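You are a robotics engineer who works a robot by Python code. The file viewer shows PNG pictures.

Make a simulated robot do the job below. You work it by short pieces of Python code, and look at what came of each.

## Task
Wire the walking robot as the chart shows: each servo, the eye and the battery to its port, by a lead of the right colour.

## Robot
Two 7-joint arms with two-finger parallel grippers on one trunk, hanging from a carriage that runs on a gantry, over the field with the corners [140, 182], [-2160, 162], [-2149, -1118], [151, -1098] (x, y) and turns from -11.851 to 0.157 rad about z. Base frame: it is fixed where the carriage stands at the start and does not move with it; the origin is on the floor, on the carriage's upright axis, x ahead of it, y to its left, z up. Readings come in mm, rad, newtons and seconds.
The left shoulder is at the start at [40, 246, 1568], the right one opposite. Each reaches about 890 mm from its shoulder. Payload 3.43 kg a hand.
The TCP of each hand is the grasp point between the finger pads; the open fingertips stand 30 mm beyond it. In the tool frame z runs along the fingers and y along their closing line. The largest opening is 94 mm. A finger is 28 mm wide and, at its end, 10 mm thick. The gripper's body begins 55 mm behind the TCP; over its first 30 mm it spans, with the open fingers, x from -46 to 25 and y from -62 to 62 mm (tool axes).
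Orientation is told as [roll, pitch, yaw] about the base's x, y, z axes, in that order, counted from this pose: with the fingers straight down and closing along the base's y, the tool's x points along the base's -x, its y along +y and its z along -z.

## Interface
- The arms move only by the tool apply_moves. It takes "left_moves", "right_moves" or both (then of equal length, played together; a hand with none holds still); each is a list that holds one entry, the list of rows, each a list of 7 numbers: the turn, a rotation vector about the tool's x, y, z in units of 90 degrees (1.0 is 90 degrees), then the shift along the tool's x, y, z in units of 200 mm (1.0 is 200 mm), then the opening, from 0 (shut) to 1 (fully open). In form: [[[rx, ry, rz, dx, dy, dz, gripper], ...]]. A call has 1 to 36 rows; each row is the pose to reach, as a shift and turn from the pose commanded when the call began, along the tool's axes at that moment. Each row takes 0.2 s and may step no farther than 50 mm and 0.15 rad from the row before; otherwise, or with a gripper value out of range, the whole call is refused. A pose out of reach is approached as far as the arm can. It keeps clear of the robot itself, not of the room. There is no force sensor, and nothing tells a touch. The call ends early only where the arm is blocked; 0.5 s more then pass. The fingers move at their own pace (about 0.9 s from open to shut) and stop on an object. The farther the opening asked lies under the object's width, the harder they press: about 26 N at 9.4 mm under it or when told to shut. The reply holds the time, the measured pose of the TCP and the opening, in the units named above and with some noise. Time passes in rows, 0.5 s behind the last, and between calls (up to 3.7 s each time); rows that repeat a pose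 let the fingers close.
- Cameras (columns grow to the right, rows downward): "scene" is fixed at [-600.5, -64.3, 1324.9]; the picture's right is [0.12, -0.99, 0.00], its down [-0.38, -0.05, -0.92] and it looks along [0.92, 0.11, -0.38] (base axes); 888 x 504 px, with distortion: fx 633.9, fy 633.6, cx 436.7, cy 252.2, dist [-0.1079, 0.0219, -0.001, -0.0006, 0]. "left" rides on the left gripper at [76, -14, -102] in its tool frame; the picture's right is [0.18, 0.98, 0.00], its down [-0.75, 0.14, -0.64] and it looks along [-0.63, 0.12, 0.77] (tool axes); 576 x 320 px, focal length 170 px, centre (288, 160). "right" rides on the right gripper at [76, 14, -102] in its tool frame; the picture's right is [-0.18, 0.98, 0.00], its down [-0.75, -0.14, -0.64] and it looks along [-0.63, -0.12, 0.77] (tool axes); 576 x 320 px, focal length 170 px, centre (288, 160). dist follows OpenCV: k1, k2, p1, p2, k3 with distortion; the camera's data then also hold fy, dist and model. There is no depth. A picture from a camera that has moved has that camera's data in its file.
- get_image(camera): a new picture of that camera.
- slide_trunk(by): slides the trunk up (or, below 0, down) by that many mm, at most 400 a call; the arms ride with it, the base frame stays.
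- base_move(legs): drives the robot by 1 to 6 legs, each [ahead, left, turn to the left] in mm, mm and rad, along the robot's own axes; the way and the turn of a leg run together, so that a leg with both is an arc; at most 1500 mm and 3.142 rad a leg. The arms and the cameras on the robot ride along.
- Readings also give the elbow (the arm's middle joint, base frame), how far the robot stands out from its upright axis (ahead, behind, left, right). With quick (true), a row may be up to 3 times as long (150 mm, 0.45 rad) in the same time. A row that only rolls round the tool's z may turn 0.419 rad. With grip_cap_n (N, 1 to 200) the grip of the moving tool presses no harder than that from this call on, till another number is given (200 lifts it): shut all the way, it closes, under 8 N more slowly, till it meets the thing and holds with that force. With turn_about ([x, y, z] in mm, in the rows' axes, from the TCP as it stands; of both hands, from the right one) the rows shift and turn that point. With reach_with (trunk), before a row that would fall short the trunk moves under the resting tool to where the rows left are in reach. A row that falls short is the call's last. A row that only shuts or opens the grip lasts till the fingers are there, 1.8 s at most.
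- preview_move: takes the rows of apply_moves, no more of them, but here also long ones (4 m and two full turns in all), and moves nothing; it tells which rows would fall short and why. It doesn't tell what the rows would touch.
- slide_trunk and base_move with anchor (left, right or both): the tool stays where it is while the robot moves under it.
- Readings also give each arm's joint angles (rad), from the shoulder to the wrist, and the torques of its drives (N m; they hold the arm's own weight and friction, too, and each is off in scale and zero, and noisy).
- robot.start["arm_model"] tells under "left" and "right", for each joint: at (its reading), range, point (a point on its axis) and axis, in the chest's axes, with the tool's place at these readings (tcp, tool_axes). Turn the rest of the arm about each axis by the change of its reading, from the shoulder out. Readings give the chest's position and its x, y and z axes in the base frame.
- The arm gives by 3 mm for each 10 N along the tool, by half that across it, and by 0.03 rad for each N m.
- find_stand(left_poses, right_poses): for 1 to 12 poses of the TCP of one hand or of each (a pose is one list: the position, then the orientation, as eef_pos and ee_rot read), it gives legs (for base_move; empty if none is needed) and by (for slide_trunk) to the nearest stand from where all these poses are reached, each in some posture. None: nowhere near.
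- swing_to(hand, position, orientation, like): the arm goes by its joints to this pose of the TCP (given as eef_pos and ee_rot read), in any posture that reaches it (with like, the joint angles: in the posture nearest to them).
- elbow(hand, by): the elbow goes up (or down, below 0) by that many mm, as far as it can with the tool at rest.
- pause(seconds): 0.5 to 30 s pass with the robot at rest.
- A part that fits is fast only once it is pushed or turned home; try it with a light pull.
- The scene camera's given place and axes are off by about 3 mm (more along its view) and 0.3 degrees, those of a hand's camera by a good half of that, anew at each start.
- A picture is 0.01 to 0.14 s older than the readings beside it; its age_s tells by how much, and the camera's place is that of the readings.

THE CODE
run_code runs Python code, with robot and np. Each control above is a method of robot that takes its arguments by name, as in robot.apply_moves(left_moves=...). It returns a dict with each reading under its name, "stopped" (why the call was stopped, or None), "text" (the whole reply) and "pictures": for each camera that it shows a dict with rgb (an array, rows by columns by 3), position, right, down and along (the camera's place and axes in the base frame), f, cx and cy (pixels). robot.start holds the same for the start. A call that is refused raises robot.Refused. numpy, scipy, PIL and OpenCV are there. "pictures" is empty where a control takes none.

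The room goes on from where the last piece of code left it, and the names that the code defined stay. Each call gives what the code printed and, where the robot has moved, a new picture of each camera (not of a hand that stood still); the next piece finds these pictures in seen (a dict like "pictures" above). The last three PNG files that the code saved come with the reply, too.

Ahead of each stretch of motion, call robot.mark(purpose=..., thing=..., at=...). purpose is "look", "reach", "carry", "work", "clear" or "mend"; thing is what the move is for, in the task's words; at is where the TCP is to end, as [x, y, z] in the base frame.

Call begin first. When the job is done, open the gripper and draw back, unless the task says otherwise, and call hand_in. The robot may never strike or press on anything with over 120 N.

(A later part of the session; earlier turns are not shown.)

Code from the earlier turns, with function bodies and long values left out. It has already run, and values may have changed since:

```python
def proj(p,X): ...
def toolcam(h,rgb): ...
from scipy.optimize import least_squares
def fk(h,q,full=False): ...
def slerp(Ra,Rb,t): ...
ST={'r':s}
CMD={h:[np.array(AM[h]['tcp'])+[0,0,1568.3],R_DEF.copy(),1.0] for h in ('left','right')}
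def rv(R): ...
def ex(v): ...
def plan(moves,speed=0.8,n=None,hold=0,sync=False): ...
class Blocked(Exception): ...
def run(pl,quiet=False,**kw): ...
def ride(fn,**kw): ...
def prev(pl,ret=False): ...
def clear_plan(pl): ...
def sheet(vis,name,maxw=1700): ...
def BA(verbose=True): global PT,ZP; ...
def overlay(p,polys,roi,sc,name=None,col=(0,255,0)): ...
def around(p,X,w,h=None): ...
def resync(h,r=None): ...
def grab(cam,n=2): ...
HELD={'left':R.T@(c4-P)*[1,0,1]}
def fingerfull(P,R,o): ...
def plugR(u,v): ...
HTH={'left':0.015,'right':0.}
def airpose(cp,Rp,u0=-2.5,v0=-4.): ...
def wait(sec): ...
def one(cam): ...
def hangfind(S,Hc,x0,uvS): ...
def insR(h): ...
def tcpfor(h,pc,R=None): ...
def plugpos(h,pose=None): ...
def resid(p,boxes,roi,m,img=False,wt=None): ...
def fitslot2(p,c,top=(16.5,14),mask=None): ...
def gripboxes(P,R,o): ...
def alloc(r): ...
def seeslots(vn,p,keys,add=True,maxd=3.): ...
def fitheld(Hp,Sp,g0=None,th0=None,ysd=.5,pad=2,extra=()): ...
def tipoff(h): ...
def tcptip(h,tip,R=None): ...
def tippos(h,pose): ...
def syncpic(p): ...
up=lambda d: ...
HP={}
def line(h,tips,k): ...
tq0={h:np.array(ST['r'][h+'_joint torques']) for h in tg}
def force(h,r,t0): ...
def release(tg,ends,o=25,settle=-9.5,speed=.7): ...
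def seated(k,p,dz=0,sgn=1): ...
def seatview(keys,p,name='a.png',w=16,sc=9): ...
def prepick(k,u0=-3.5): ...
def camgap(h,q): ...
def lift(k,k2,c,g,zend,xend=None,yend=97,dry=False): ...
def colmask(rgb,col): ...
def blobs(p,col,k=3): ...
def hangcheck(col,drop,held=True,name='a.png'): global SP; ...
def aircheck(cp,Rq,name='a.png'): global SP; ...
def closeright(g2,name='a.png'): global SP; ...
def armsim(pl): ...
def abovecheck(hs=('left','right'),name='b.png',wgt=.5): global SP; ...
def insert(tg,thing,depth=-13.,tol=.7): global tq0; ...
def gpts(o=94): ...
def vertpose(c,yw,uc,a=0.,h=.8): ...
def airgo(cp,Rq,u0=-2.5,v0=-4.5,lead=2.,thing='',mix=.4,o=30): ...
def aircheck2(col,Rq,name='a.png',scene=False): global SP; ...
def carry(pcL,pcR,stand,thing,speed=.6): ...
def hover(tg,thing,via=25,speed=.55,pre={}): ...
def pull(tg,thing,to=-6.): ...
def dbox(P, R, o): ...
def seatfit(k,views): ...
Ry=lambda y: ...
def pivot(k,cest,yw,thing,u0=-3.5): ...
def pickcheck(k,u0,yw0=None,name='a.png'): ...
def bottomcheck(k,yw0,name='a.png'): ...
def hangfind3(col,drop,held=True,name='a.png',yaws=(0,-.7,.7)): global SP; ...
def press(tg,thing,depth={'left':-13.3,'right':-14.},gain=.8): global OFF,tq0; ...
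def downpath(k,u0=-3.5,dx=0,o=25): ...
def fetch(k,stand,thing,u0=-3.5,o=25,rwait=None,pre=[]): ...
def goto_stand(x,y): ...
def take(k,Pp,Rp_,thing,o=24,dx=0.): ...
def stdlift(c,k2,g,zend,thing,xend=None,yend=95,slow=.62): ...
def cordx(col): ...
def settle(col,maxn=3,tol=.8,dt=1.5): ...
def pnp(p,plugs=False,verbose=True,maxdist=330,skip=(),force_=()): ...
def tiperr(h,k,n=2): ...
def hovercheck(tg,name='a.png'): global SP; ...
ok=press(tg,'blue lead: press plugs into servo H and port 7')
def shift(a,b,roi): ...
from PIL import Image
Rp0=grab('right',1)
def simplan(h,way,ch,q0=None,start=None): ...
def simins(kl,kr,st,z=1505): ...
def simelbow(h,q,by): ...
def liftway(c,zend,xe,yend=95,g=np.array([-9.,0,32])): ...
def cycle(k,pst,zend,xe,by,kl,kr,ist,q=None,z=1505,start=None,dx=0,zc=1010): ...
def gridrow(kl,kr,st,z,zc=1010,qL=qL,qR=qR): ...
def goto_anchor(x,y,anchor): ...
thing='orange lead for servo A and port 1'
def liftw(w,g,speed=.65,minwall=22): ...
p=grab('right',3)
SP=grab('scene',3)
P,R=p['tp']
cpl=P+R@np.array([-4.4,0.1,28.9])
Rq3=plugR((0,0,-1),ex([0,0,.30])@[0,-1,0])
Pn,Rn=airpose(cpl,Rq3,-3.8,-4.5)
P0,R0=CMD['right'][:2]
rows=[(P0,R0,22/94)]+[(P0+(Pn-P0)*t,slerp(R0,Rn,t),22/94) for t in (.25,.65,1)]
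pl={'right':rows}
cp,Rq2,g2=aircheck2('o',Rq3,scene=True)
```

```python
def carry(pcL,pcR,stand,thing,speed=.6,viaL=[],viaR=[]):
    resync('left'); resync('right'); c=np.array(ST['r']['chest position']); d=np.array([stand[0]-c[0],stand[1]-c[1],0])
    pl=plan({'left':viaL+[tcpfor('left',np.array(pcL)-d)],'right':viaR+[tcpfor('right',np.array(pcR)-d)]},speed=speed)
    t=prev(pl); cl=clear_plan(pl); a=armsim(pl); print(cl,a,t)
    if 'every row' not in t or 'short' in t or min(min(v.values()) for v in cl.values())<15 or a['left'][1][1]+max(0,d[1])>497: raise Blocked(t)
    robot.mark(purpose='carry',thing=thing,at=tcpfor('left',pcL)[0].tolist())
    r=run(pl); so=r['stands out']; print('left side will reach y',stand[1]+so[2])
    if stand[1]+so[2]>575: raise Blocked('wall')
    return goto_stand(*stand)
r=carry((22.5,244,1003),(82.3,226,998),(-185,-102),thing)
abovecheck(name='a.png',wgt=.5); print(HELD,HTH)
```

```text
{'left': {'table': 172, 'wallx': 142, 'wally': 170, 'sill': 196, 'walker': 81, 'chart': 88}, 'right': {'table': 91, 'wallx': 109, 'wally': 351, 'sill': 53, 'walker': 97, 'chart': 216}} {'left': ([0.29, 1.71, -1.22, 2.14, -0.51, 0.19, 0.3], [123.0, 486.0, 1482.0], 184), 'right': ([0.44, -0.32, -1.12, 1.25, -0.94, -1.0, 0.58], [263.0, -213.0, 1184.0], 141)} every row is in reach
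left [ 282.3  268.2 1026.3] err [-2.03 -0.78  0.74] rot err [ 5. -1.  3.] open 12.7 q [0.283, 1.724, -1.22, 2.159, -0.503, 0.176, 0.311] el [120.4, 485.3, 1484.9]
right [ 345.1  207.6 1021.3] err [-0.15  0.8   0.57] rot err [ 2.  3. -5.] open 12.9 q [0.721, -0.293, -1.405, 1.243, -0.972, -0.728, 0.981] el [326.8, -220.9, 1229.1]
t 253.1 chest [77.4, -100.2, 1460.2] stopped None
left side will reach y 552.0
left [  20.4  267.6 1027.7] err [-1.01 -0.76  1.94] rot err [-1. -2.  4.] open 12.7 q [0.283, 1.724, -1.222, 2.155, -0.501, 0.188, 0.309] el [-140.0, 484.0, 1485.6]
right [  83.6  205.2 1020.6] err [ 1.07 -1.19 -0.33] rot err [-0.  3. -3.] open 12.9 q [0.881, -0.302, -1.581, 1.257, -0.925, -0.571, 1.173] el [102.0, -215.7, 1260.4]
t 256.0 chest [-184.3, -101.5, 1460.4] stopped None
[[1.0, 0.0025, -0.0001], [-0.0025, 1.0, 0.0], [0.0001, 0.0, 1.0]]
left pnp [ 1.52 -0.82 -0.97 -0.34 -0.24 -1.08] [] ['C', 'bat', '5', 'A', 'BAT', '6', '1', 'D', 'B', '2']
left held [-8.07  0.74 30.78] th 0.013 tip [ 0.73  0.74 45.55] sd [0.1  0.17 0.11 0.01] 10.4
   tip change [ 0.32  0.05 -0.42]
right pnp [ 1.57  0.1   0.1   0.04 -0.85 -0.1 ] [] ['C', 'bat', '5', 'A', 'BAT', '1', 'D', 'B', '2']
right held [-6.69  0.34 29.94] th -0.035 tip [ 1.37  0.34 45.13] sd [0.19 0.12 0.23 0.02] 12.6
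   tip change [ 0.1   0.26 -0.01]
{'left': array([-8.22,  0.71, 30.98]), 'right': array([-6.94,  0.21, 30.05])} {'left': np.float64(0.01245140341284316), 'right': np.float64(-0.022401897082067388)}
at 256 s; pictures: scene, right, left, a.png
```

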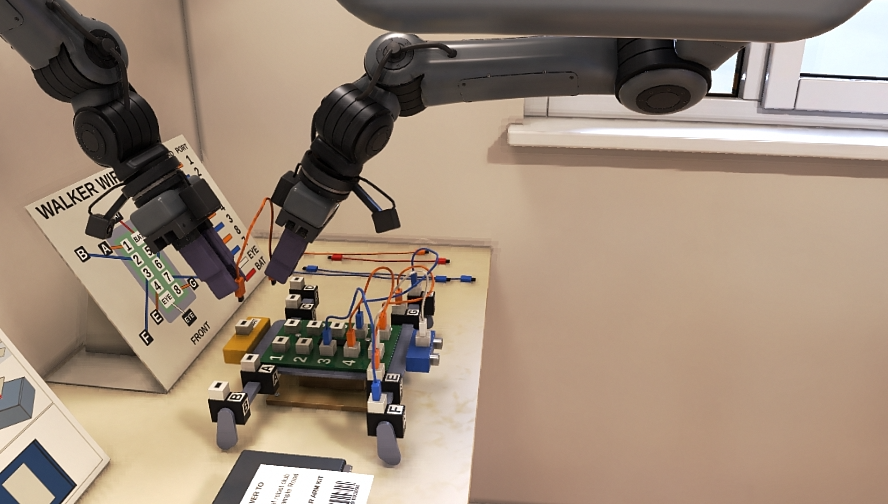

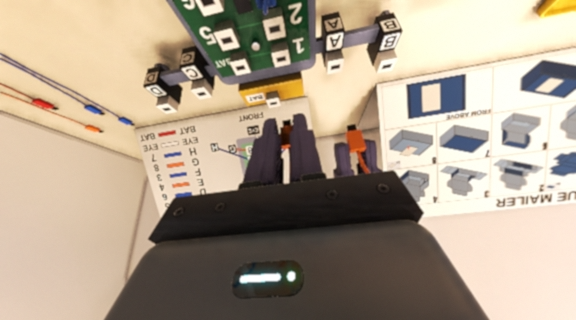

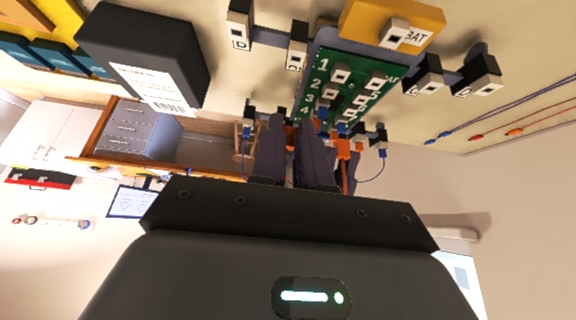

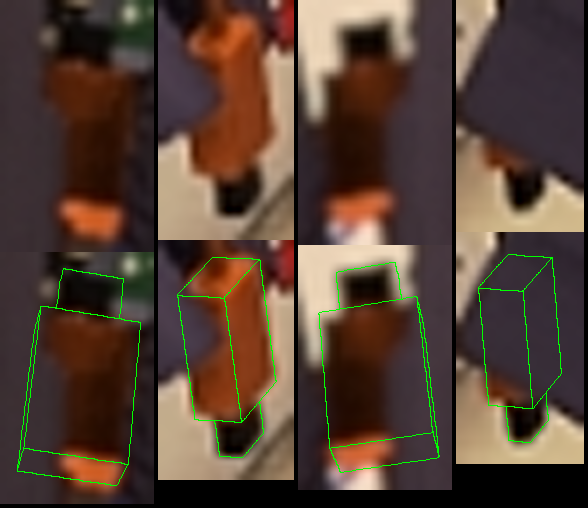

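```python
tg={'left':'A','right':'1'}
HELD['left'][1]=.55
es=hover(tg,thing,via=35,speed=.5)
def big(p,roi,sc,name): 
    x0,y0,x1,y1=roi; im=np.clip(p['rgb'][y0:y1,x0:x1],0,255).astype(np.uint8); Image.fromarray(im).resize(((x1-x0)*sc,(y1-y0)*sc),Image.LANCZOS).save(name)
big(SP,(190,200,500,440),5,'s.png'); print(ST['r']['stands out'],ST['r']['robot x, y, heading'])
```

```text
{'left': ([0.24, 1.53, -1.26, 1.96, -0.48, 0.16, 0.22], [-125.0, 482.0, 1420.0], 187), 'right': ([0.81, -0.34, -1.7, 1.05, -0.74, -0.49, 1.02], [76.0, -206.0, 1243.0], 173)} every row is in reach
left [ 22.3 266.8 955.5] err [0.51 0.06 1.26] rot err [ 0. -1. -2.] open 12.7 q [0.234, 1.532, -1.251, 1.962, -0.478, 0.155, 0.218] el [-125.4, 481.5, 1421.5]
right [ 81.  203.6 947.3] err [-1.64 -2.24  0.42] rot err [ 4.  1. -0.] open 12.9 q [0.798, -0.328, -1.689, 1.065, -0.744, -0.497, 1.009] el [76.1, -208.8, 1240.3]
t 258.4 chest [-184.8, -101.5, 1460.4] stopped None
left A tip [ 1.1  -0.84  6.57] ['C', 'bat', '5', 'A', 'BAT', '1', 'D', 'B']
right 1 tip [-0.78 -0.84  6.81] ['C', '5', 'A', 'BAT', '6', '1', 'D', '2']
[365.0, 94.0, 650.0, 319.0] [-180.0, -101.2, 0.003]
at 258 s; pictures: scene, right, left, a.png, s.png
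```

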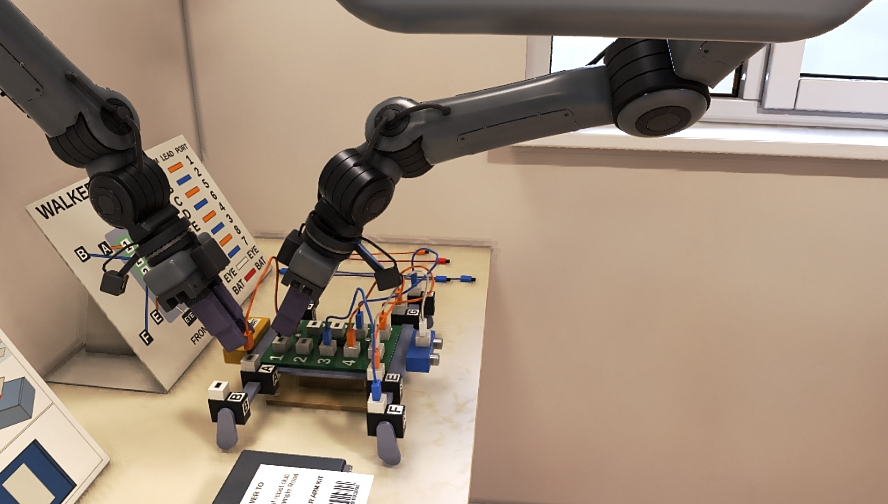

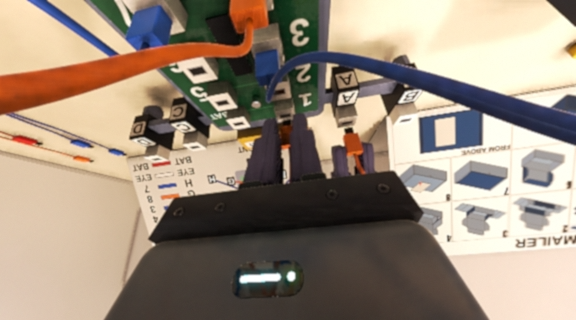

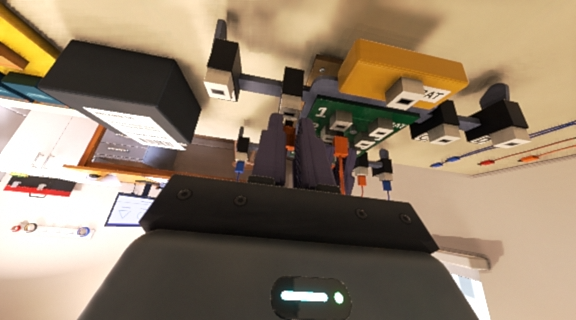

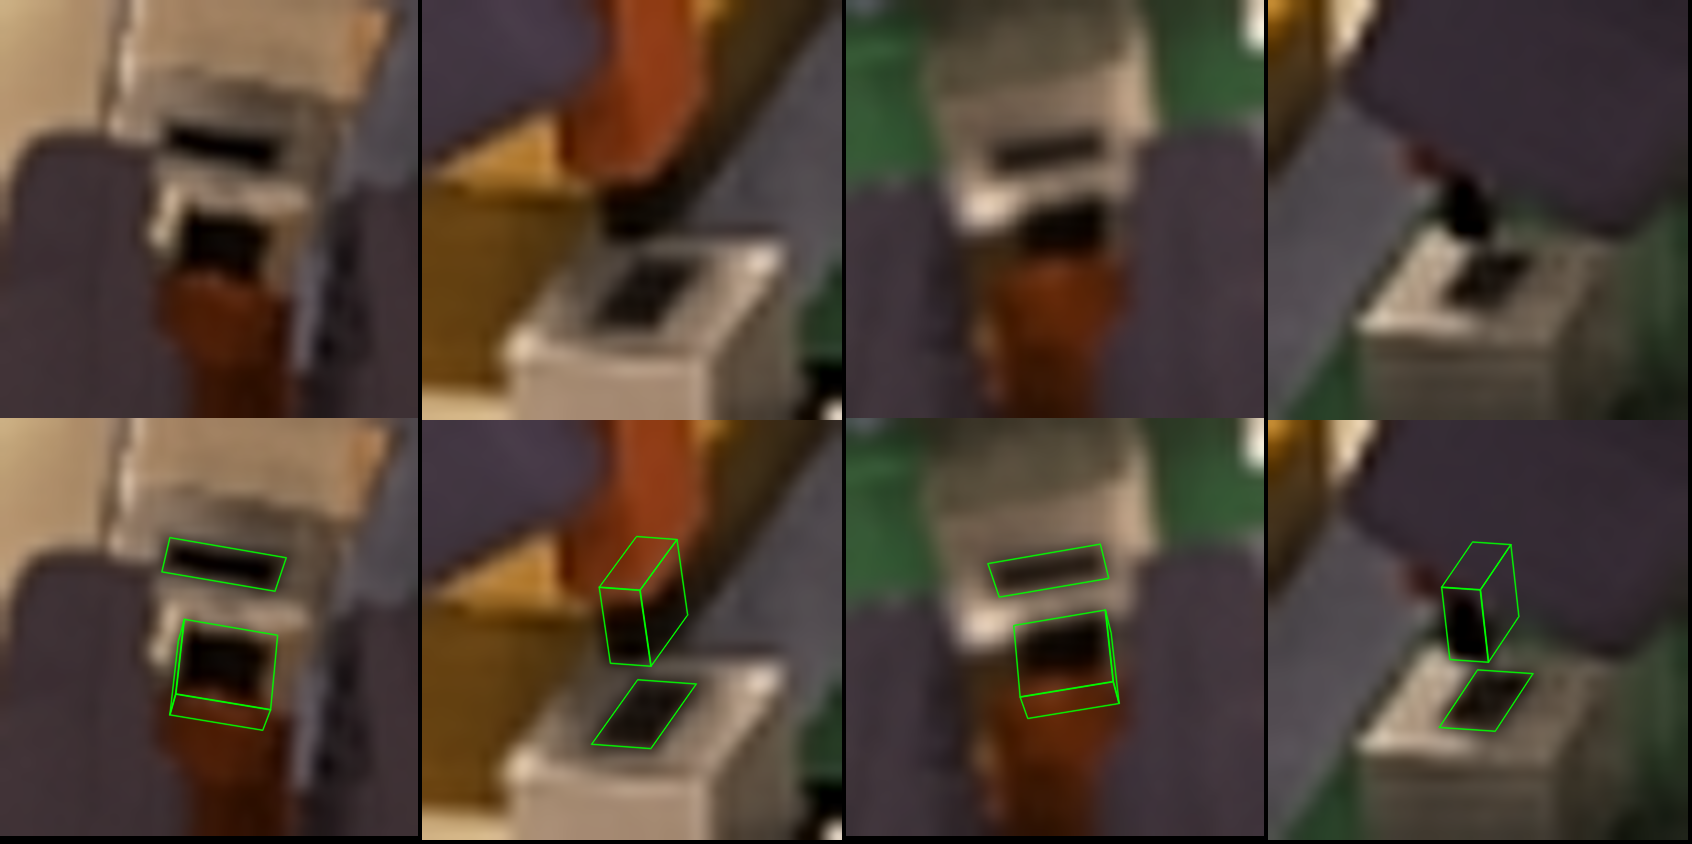

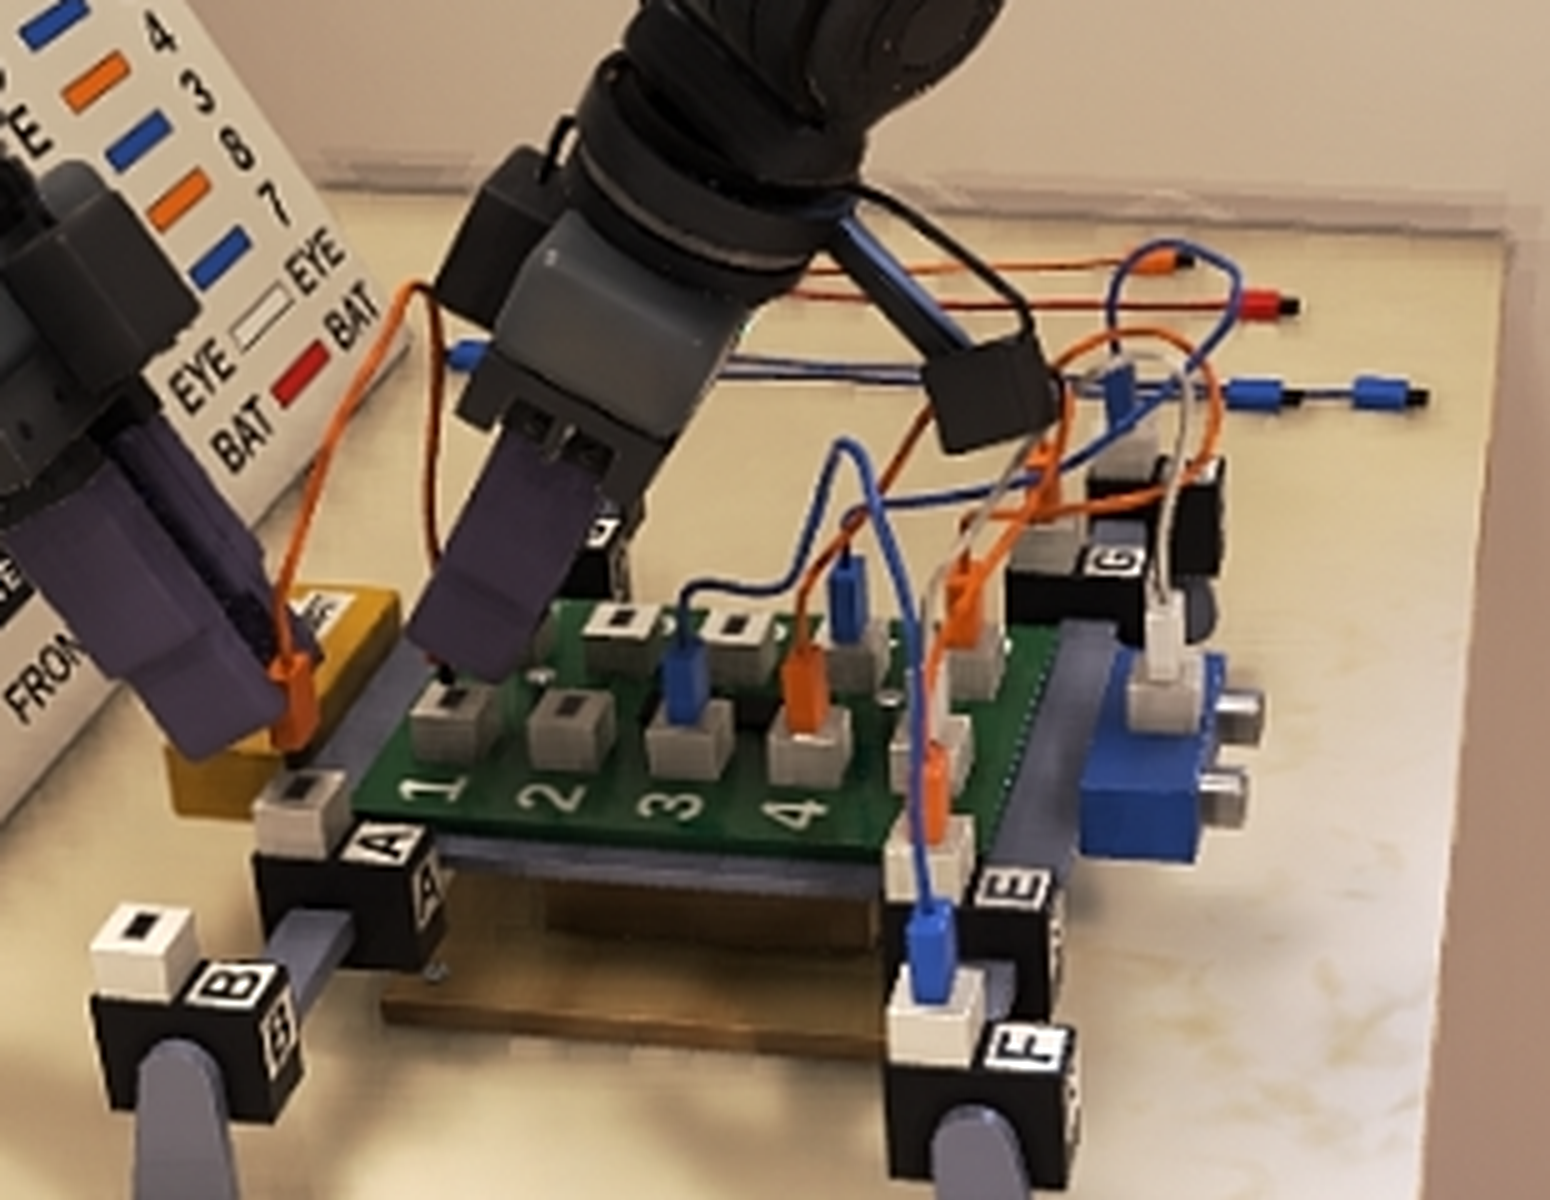

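```python
ok=press(tg,thing); print(ok)
```

```text
left A tip [ 1.1  -0.84  6.57] ['C', 'bat', '5', 'A', 'BAT', '1', 'D', 'B']
right 1 tip [-0.71 -0.74  6.71] ['C', '5', 'A', 'BAT', '6', '1', 'D', 'B', '2']
!! t: 259.9
left_eef_pos: [20.7, 268.4, 944.2]
left_ee_rot: [0.0, -0.544, -1.557]
left_opening: 12.7
left_joint angles: [0.225, 1.506, -1.255, 1.923, -0.469, 0.169, 0.204]
left_joint torques: [3.97, 15.43, 3.68, 1.03, 0.35, -0.95, 0.01]
left_elbow: [-127.4, 476.8, 1410.4]
right_eef_pos: [81.1, 205.0, 937.2]
right_ee_rot: [0.0, -0.495, 1.58]
right_opening: 12.8
right_joint angles: [0.806, -0.351, -1.726, 1.023, -0.728, -0.468, 1.021]
right_joint torques: [10.54, -10.17, 5.43, 4.47, 0.73, 0.11, 0.14]
right_elbow: [75.5, -200.1, 1242.6]
right hand out of reach, approached as far as the arm can: row 5 (row 5: the arm would meet the robot's body; short by 4.0 mm and 0.0 rad)
left joints allow a turn about the tool's z of: [3.142, -2.793]
right joints allow a turn about the tool's z of: [0.0, -4.189]
trunk travel left (down, up): [-613.0, 168.0]
robot x, y, heading: [-180.0, -101.3, 0.003]
stands out: [363.0, 94.0, 649.0, 320.0]
chest position: [-184.6, -101.7, 1460.0]
chest axes: [[1.0, 0.0024, 0.0002], [-0.0024, 1.0, -0.0001], [-0.0002, 0.0001, 1.0]]
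Traceback (most recent call last):
  File "code122", line 1, in <module>
    ok=press(tg,thing); print(ok)
  File "code88", line 10, in press
    r=run({h:line(h,[OFF[h]+up(z) for z in (3.5,1.5,-1,-4,-7.5,-11,depth[h])],k) for h,k in tg.items()},quiet=True)
  File "code15", line 11, in run
    raise Blocked(r['stopped'])
Blocked: None
at 260 s; pictures: scene, right, left
```

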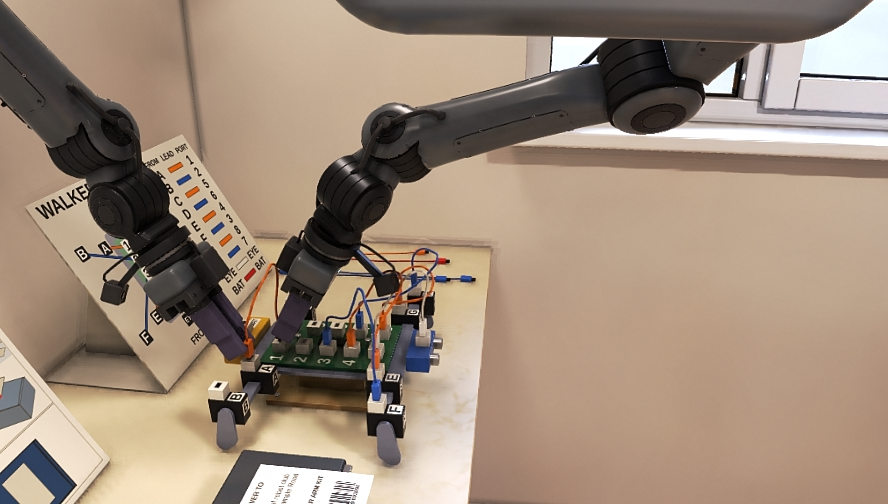

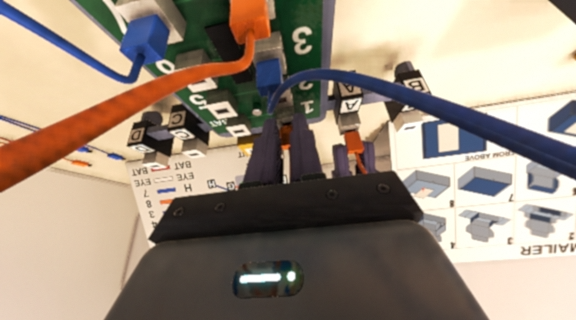

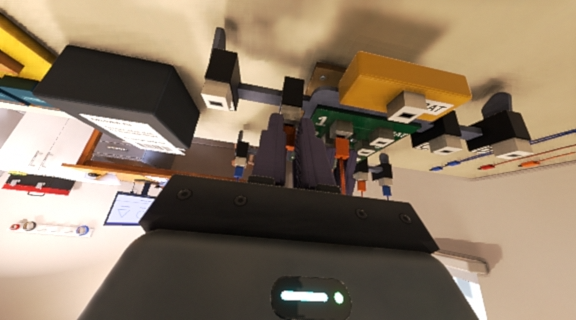

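```python
es=hovercheck(tg); print({h:force(h,ST['r'],tq0[h]) for h in tg})
for h in tg: syncpic(HP[h])
print(prev({'right':line('right',[up(z) for z in (-6,-8,-10,-12,-14)],'1')}))
print(prev({'left':line('left',[up(z) for z in (-6,-8,-10,-12,-14)],'A')}))
q=np.array(ST['r']['right_joint angles'])
for by in (-40,-20,20,40,60):
    q2=simelbow('right',q,by); print(by,q2.round(2),(fk('right',q2,True)[2][3]+ST['r']['chest position']).round())
```

```text
left A tip [-0.22  0.4  -4.09] ['C', 'bat', '5', 'BAT', 'B']
right 1 tip [-0.14 -0.   -2.62] ['C', '5', 'BAT', 'D', 'B']
{'left': array([-0.75, -1.11,  8.87]), 'right': array([-0.13, -3.73,  5.97])}
right hand would fall short: row 5 (row 5: the arm would meet the robot's body; short by 4.0 mm and 0.0 rad; the last pose is in reach with the trunk moved by -50.0 mm; with reach_with the robot looks for a place from which the rows are in reach)
every row is in reach
-40 [ 0.59 -0.32 -1.43  1.02 -0.74 -0.69  0.67] [  33. -213. 1203.]
-20 [ 0.71 -0.33 -1.58  1.02 -0.75 -0.57  0.86] [  56. -209. 1224.]
20 [ 0.87 -0.37 -1.82  1.03 -0.7  -0.4   1.13] [  84. -197. 1259.]
40 [ 0.87 -0.37 -1.82  1.03 -0.7  -0.4   1.13] [  84. -197. 1259.]
60 [ 0.87 -0.37 -1.82  1.03 -0.7  -0.4   1.13] [  84. -197. 1259.]
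at 260 s; pictures: scene, a.png
```

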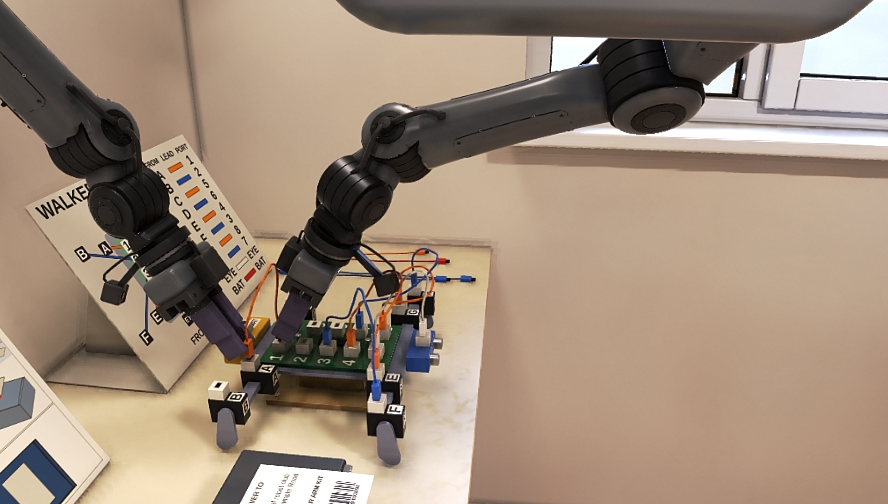

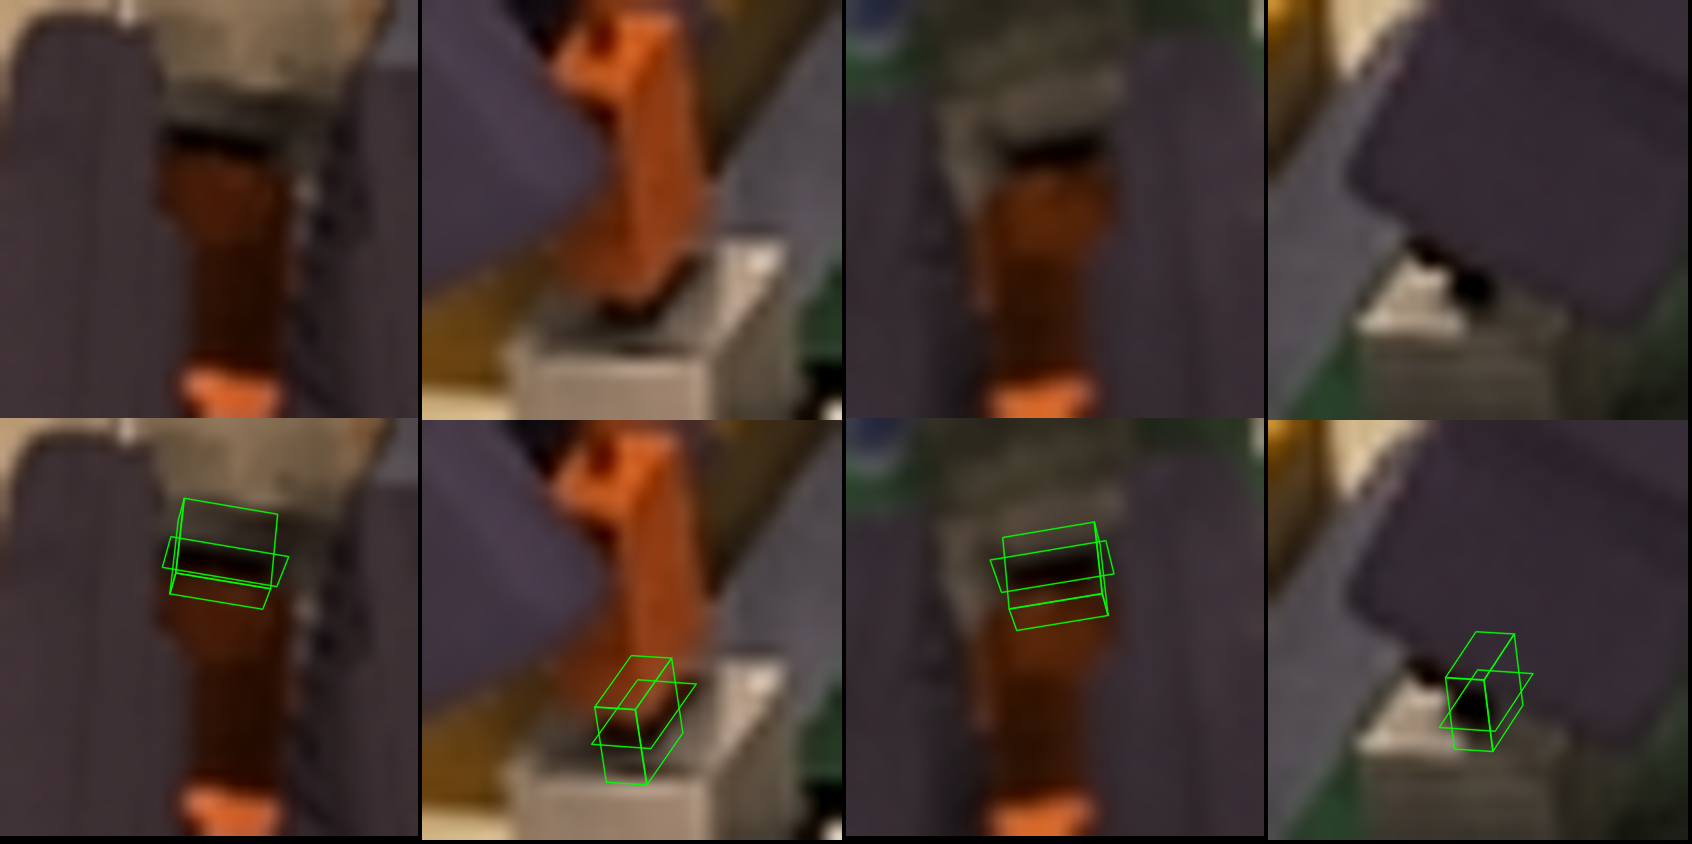

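```python
CMD['left'][0],CMD['left'][1]=tcptip('left',PT['A']+OFF['left']+up(-7.5))
CMD['right'][0],CMD['right'][1]=tcptip('right',PT['1']+OFF['right']+up(-4.))
def zr(h,zs): return line(h,[OFF[h]+up(z) for z in zs],tg[h])
for zsR in [(-6,-8,-10,-12,-13,-14),(-6,-8,-10,-12,-13,-13.5),(-6,-8,-10,-11.5,-12.5,-13)]:
    pl={'left':zr('left',(-9,-10.5,-11.5,-12.5,-13.3,-13.3)),'right':zr('right',zsR)}; t=prev(pl); print(zsR,t)
    if 'every row' in t and 'short' not in t: break
else: raise Blocked('no')
robot.mark(purpose='work',thing=thing,at=tcptip('left',PT['A']+up(-8))[0].tolist())
r=run(pl); print({h:force(h,r,tq0[h]) for h in tg}); es=hovercheck(tg)
```

```text
(-6, -8, -10, -12, -13, -14) right hand would fall short: row 3, 4, 5, 6 (row 3: the arm would meet the robot's body; short by 4.0 mm and 0.0 rad; the last pose is in reach with the trunk moved by -50.0 mm; with reach_with the robot looks for a place from which the rows are in reach)
(-6, -8, -10, -12, -13, -13.5) right hand would fall short: row 3, 4, 5, 6 (row 3: the arm would meet the robot's body; short by 4.0 mm and 0.0 rad; the last pose is in reach with the trunk moved by -50.0 mm; with reach_with the robot looks for a place from which the rows are in reach)
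(-6, -8, -10, -11.5, -12.5, -13) right hand would fall short: row 3, 4, 5, 6 (row 3: the arm would meet the robot's body; short by 4.0 mm and 0.0 rad; the last pose is in reach with the trunk moved by -50.0 mm; with reach_with the robot looks for a place from which the rows are in reach)
Traceback (most recent call last):
  File "code124", line 7, in <module>
    else: raise Blocked('no')
          ^^^^^^^^^^^^^^^^^^^
Blocked: no
at 260 s; pictures: scene
```

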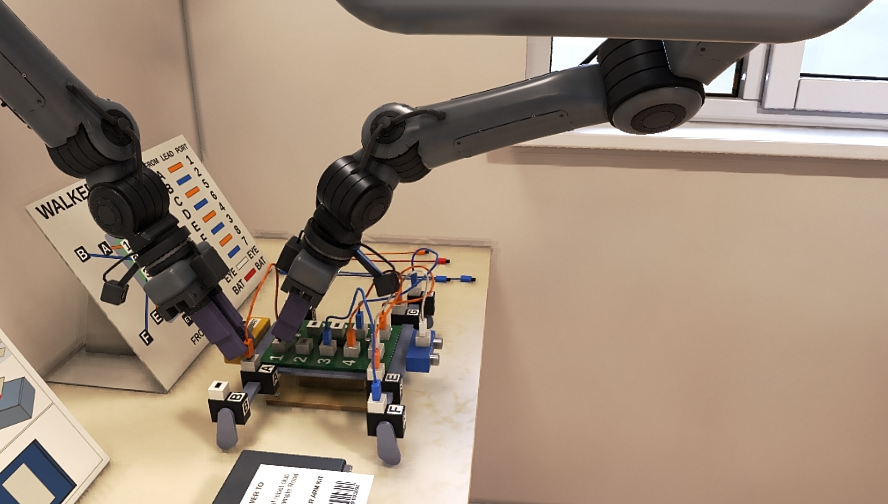

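```python
robot.mark(purpose='work',thing=thing,at=tcptip('left',PT['A']+up(-8))[0].tolist())
r=run({'left':zr('left',(-5.5,-3.8))},quiet=True); print({h:force(h,r,tq0[h]) for h in tg})
r=ride(robot.slide_trunk,by=-10); print({h:force(h,r,tq0[h]) for h in tg}); es=hovercheck(tg)
print({h:tippos(h,CMD[h][:2])-PT[k] for h,k in tg.items()})
```

```text
{'left': array([ 0.99, -2.83, -4.94]), 'right': array([ 0.01, -2.88,  5.85])}
left [ 21.2 267.3 938.2] err [0.19 1.83 4.36] rot err [-14.   2.   4.] open 12.7 q [0.23, 1.522, -1.253, 1.941, -0.476, 0.178, 0.213] el [-124.0, 481.0, 1406.5]
right [ 82.  205.9 931.4] err [0.5  1.31 5.12] rot err [3. 0. 2.] open 12.8 q [0.824, -0.342, -1.735, 1.049, -0.726, -0.463, 1.044] el [76.4, -208.3, 1237.6]
t 261.1 chest [-184.4, -102.7, 1448.4] stopped None
[[1.0, 0.0024, 0.0003], [-0.0024, 1.0, -0.0001], [-0.0003, 0.0001, 1.0]]
{'left': array([-1.96, -0.2 , 15.51]), 'right': array([-1.38, -8.52, 17.45])}
left A tip [ 0.49 -0.57 -8.55] ['C', 'bat', '5', 'BAT', 'B']
right 1 tip [-0.01  0.12 -7.97] ['5', 'BAT', '6']
{'left': array([ -0.78,  -1.27, -14.4 ]), 'right': array([ -1.14,  -1.25, -14.6 ])}
at 261 s; pictures: scene, right, left, a.png
```

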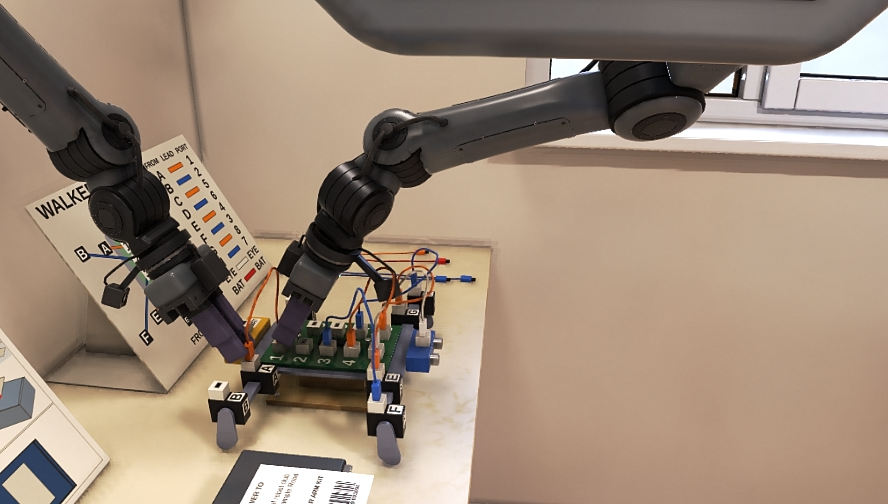

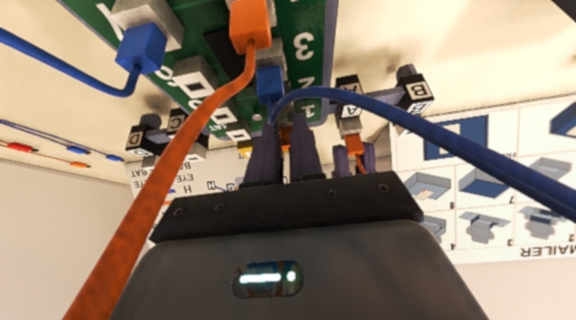

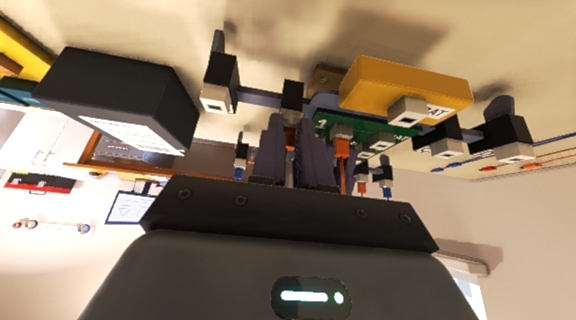

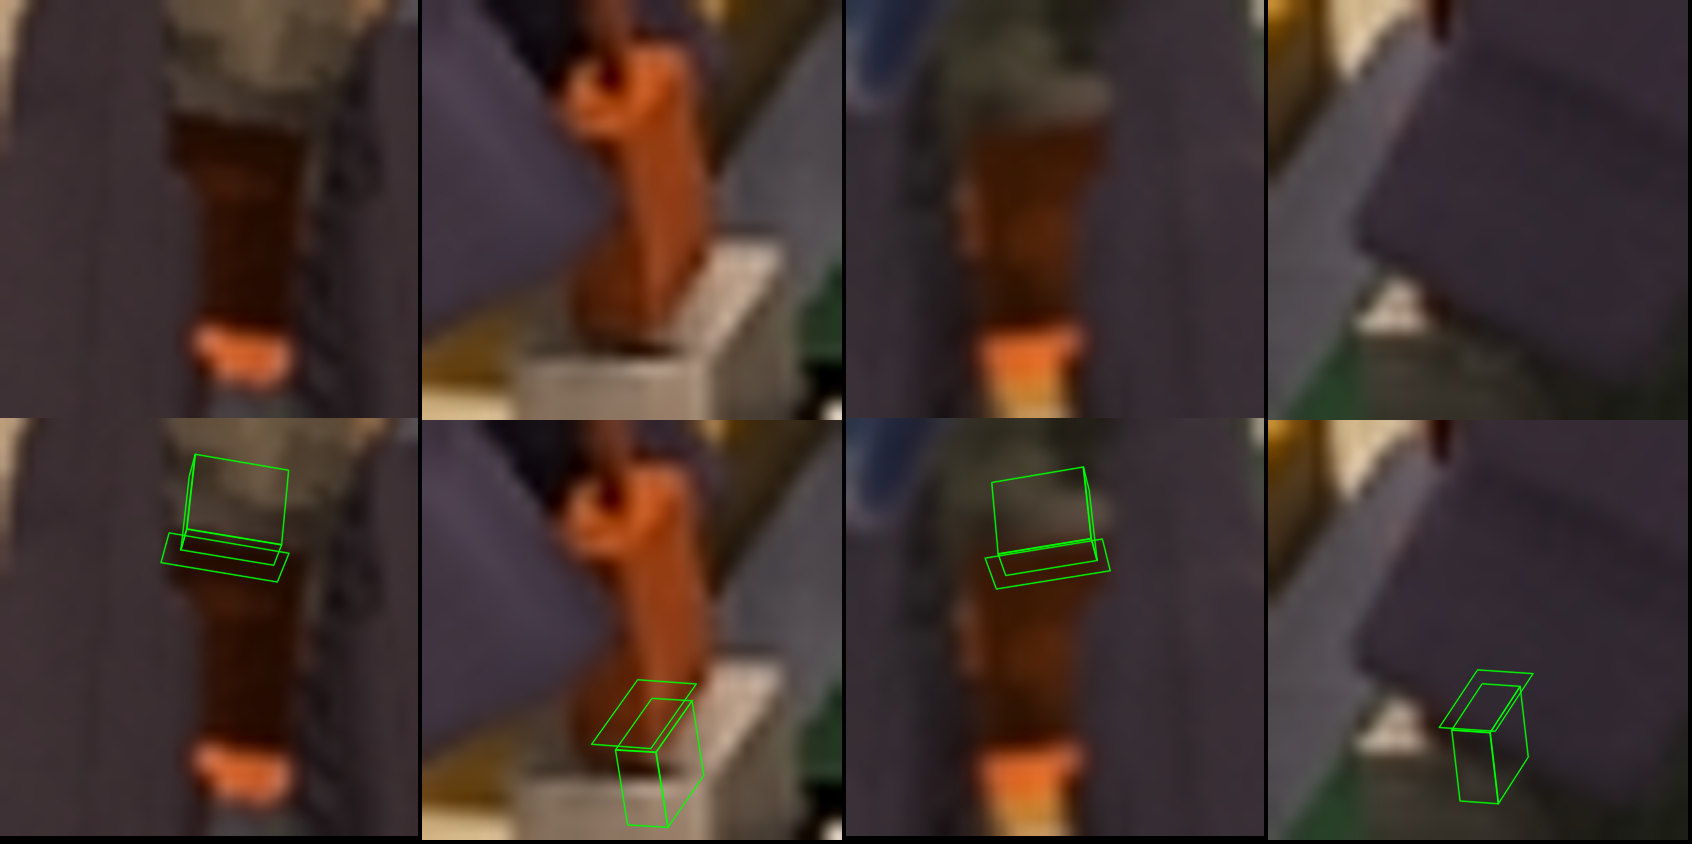

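```python
for h,k in tg.items(): OFF[h]=(tippos(h,CMD[h][:2])-PT[k])*[1,1,0]
ok=pull(tg,thing,to=-7.6); print(ok)
```

```text
left A tip [ 0.26 -0.95 -9.13] ['B']
   pull force [ 0.77 -2.58 -4.06]
right 1 tip [ 0.07  0.36 -8.01] ['C', '5', 'BAT', '6']
   pull force [-0.57  1.17 -3.2 ]
True
at 262 s; pictures: scene
```

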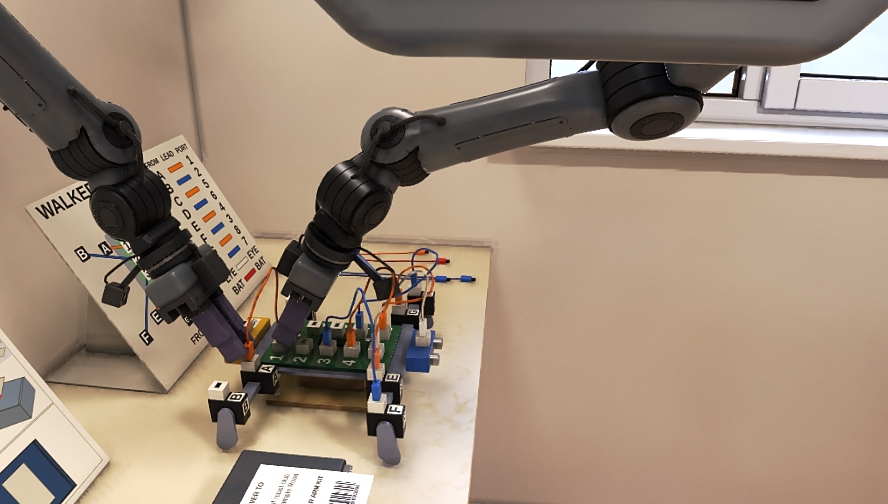

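```python
SP=grab('scene',4); big(SP,(320,220,470,400),8,'s.png')
p=grab('right',2); print(p['position'],p['along']); big(p,(0,0,576,320),3,'h.png')
```

```text
[ 67.45  90.66 986.26] [ 0.11  0.92 -0.37]
at 262 s; pictures: s.png, h.png
```

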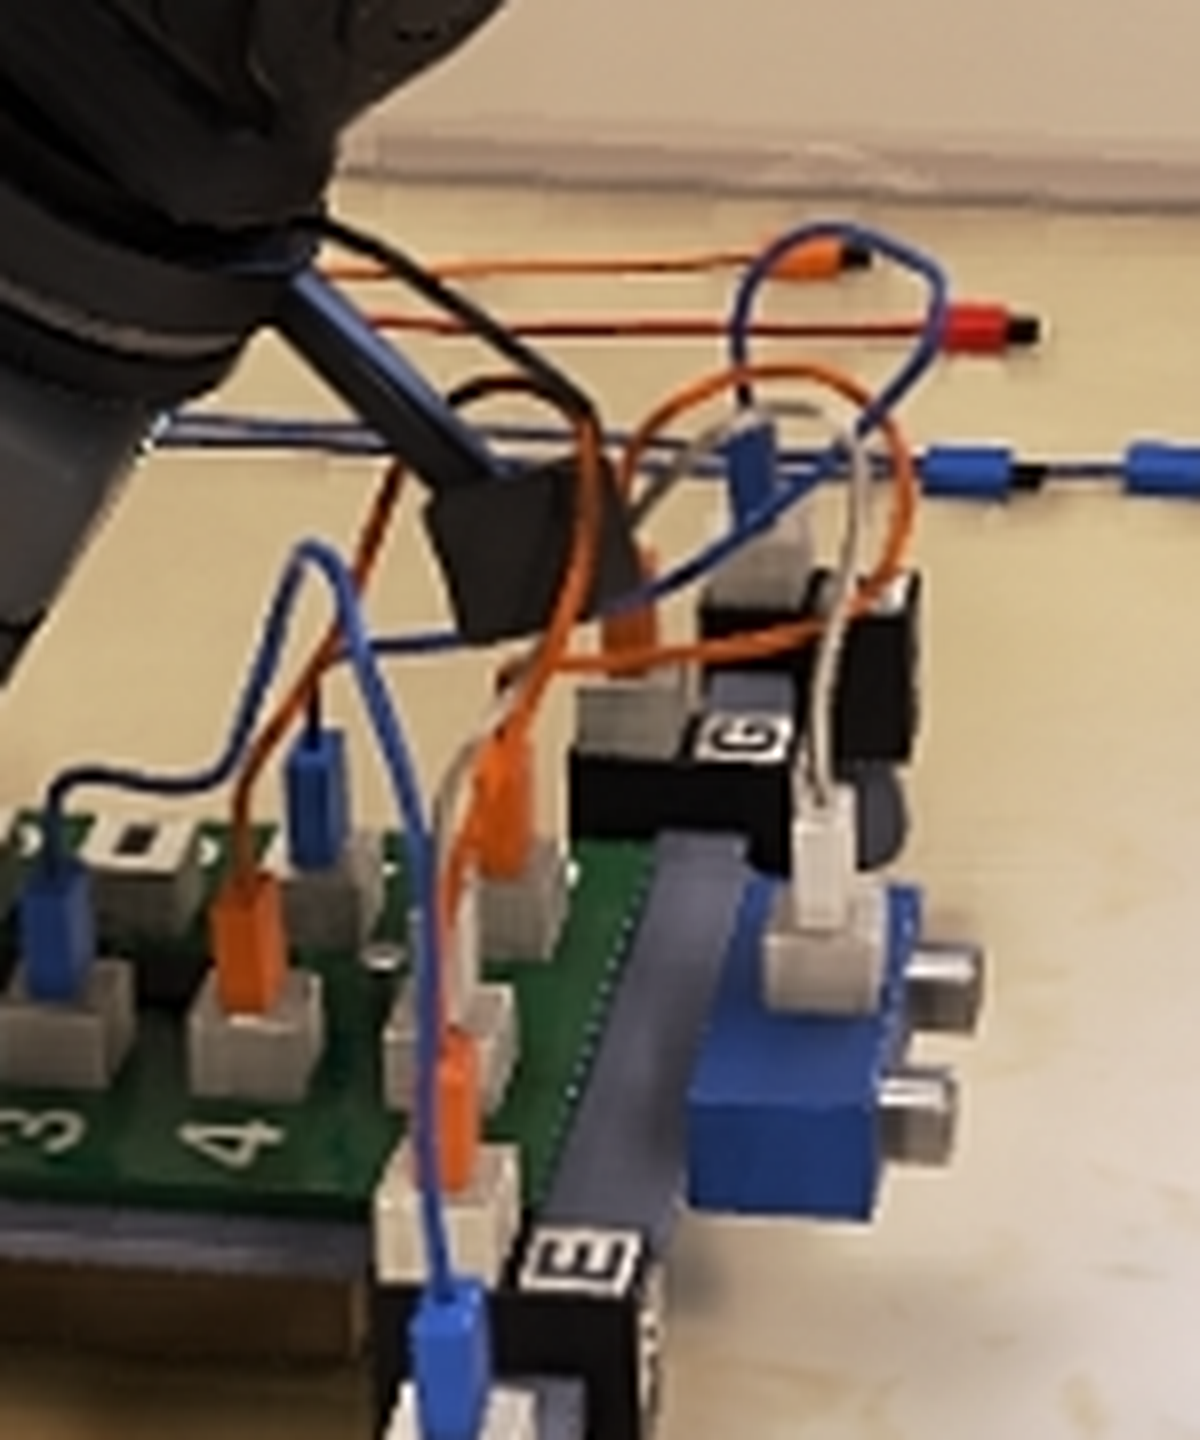

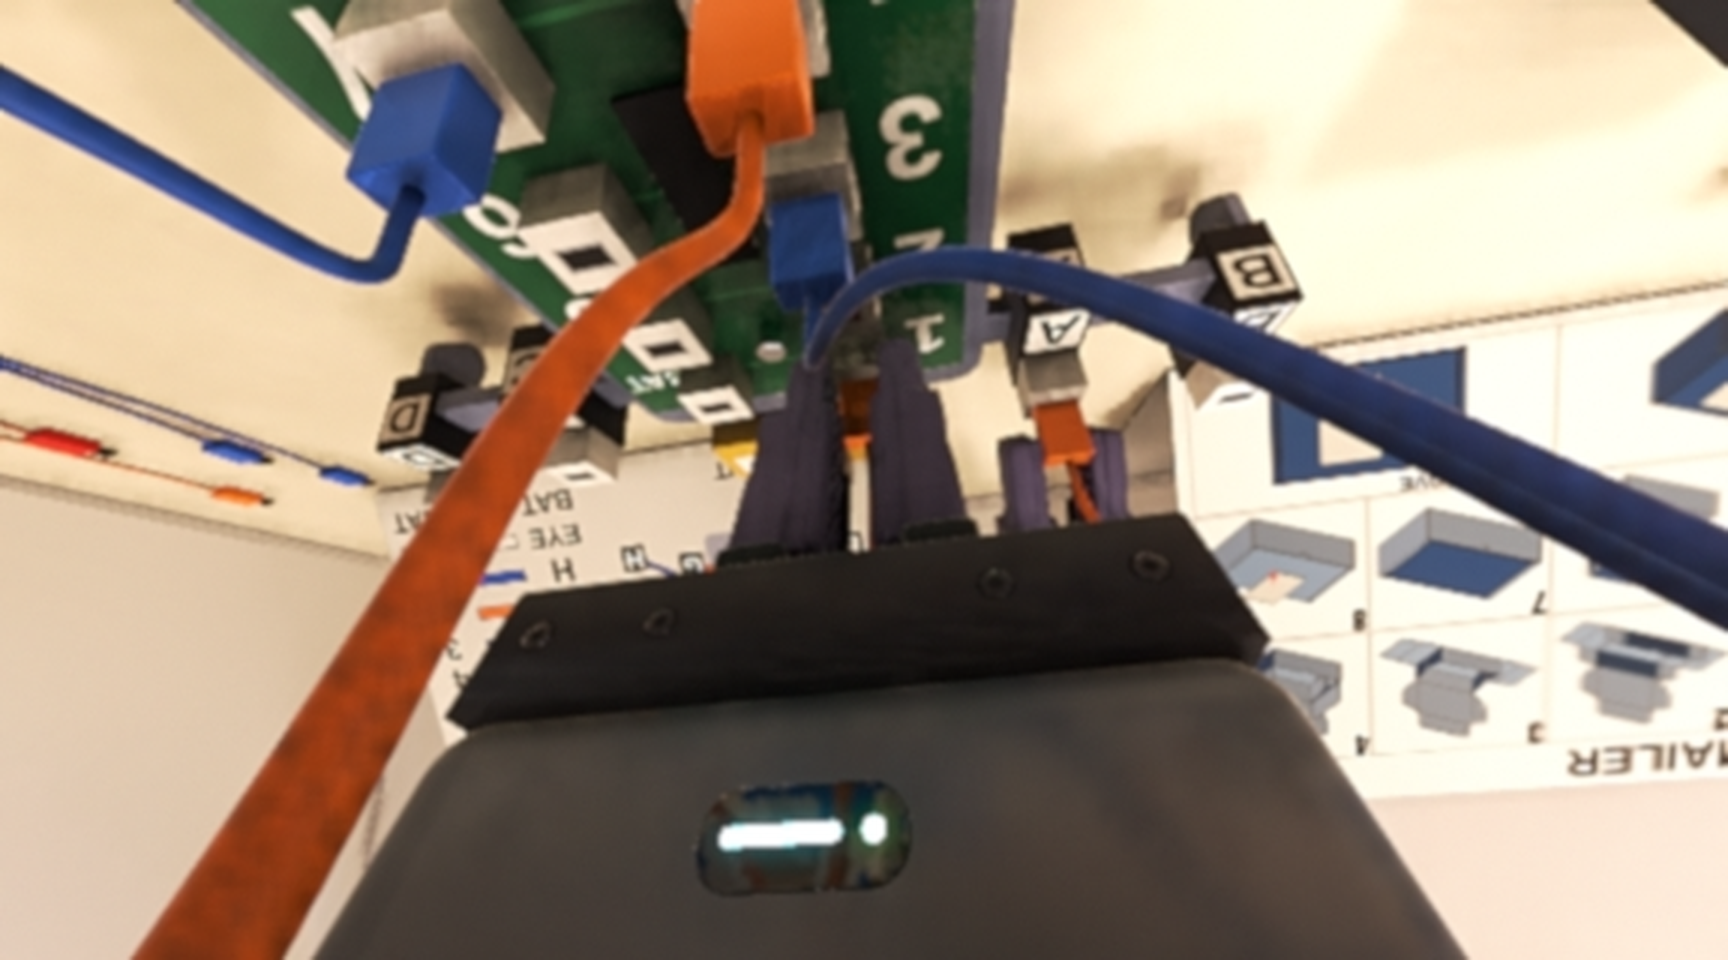

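```python
from scipy.interpolate import CubicSpline
def fitcord(k1,k2,obs,L,apex,n=9,w=1.):
    a=PT[k1]+up(20); b=PT[k2]+up(20); t=np.linspace(0,1,n+2); tt=np.linspace(0,1,160); apex=np.array(apex,float)
    X0=np.array([a+(b-a)*s+(apex-(a+b)/2)*np.sin(np.pi*s) for s in t[1:-1]])
    def cv(x): return CubicSpline(t,np.vstack([a,x.reshape(-1,3),b]),bc_type=((1,[0,0,L*.8]),(1,[0,0,-L*.8])))(tt)
    def f(x):
        C=cv(x); r=[]
        for p,U in obs:
            vis=(C-p['position'])@p['along']>4; V=proj(p,C[vis]); A,B=V[:-1],V[1:]; d=B-A; dep=np.linalg.norm(C[vis][:-1]-p['position'],axis=1)
            for u in U:
                s=np.clip(((u-A)*d).sum(1)/((d*d).sum(1)+1e-9),0,1); e=np.linalg.norm(A+d*s[:,None]-u,axis=1); i=e.argmin(); r.append(e[i]*min(1,dep[i]/p['f']))
        Pn=np.vstack([a,x.reshape(-1,3),b]); sl=np.linalg.norm(np.diff(Pn,axis=0),axis=1)
        return np.r_[r,(sl-L/(n+1))*.4,np.diff(Pn,2,axis=0).ravel()*.06*w]
    s=least_squares(f,X0.ravel()); print('rms',np.sqrt(np.mean(s.fun[:sum(len(U) for p,U in obs)]**2)).round(2)); return cv(s.x)
Us=np.array([(243,800),(290,715),(335,640),(395,470),(450,400),(510,378),(570,395),(592,450),(588,540),(560,640),(510,740),(460,860),(445,960)])/8+[320,220]-.5
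Ur0=(np.array([(950,910),(960,945),(945,980),(905,992),(865,980),(835,945),(822,918)])-[0,640])/2-.5
Ur=np.array([(745,200),(715,245),(620,300),(520,430),(400,650),(280,850),(210,960)])/3-.5
CORD={}; CORD['E']=fitcord('4','E',[(SP,Us),(Rp0,Ur0),(p,Ur)],228,(53,90,1020)); print(CORD['E'][::12].round())
def cambox(P,R,h='right',hw=21,hh=11.5,dp=24):
    c=toolcam(h,None); pos=P+R@c['position']; r,d,a=[R@c[k] for k in ('right','down','along')]
    return np.array([pos+sr*hw*r+sd*hh*d+sa*a for sr in (-1,1) for sd in (-1,1) for sa in (0,-dp)])
cb=cambox(*p['tp']); print(cb.round())
fc=[cb[[0,1,3,2]],cb[[4,5,7,6]],cb[[0,1,5,4]],cb[[2,3,7,6]]]
Ce=CORD['E'][::4]; sheet([overlay(SP,fc+[np.vstack([Ce,Ce[::-1]])],(330,230,440,380),8)],'a.png')
```

```text
rms 0.73
[[  83.  130.  921.]
 [  81.  128.  937.]
 [  84.  121.  953.]
 [  87.  112.  968.]
 [  86.  106.  985.]
 [  85.   99. 1002.]
 [  82.   86. 1012.]
 [  72.   73. 1014.]
 [  57.   67. 1008.]
 [  45.   69.  995.]
 [  36.   75.  981.]
 [  28.   81.  967.]
 [  24.   85.  950.]
 [  23.   86.  932.]]
[[  88.   84.  973.]
 [  85.   62.  982.]
 [  91.   92.  994.]
 [  88.   70. 1003.]
 [  46.   90.  976.]
 [  44.   68.  985.]
 [  50.   98.  998.]
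 [  47.   76. 1007.]]
at 262 s; pictures: a.png
```

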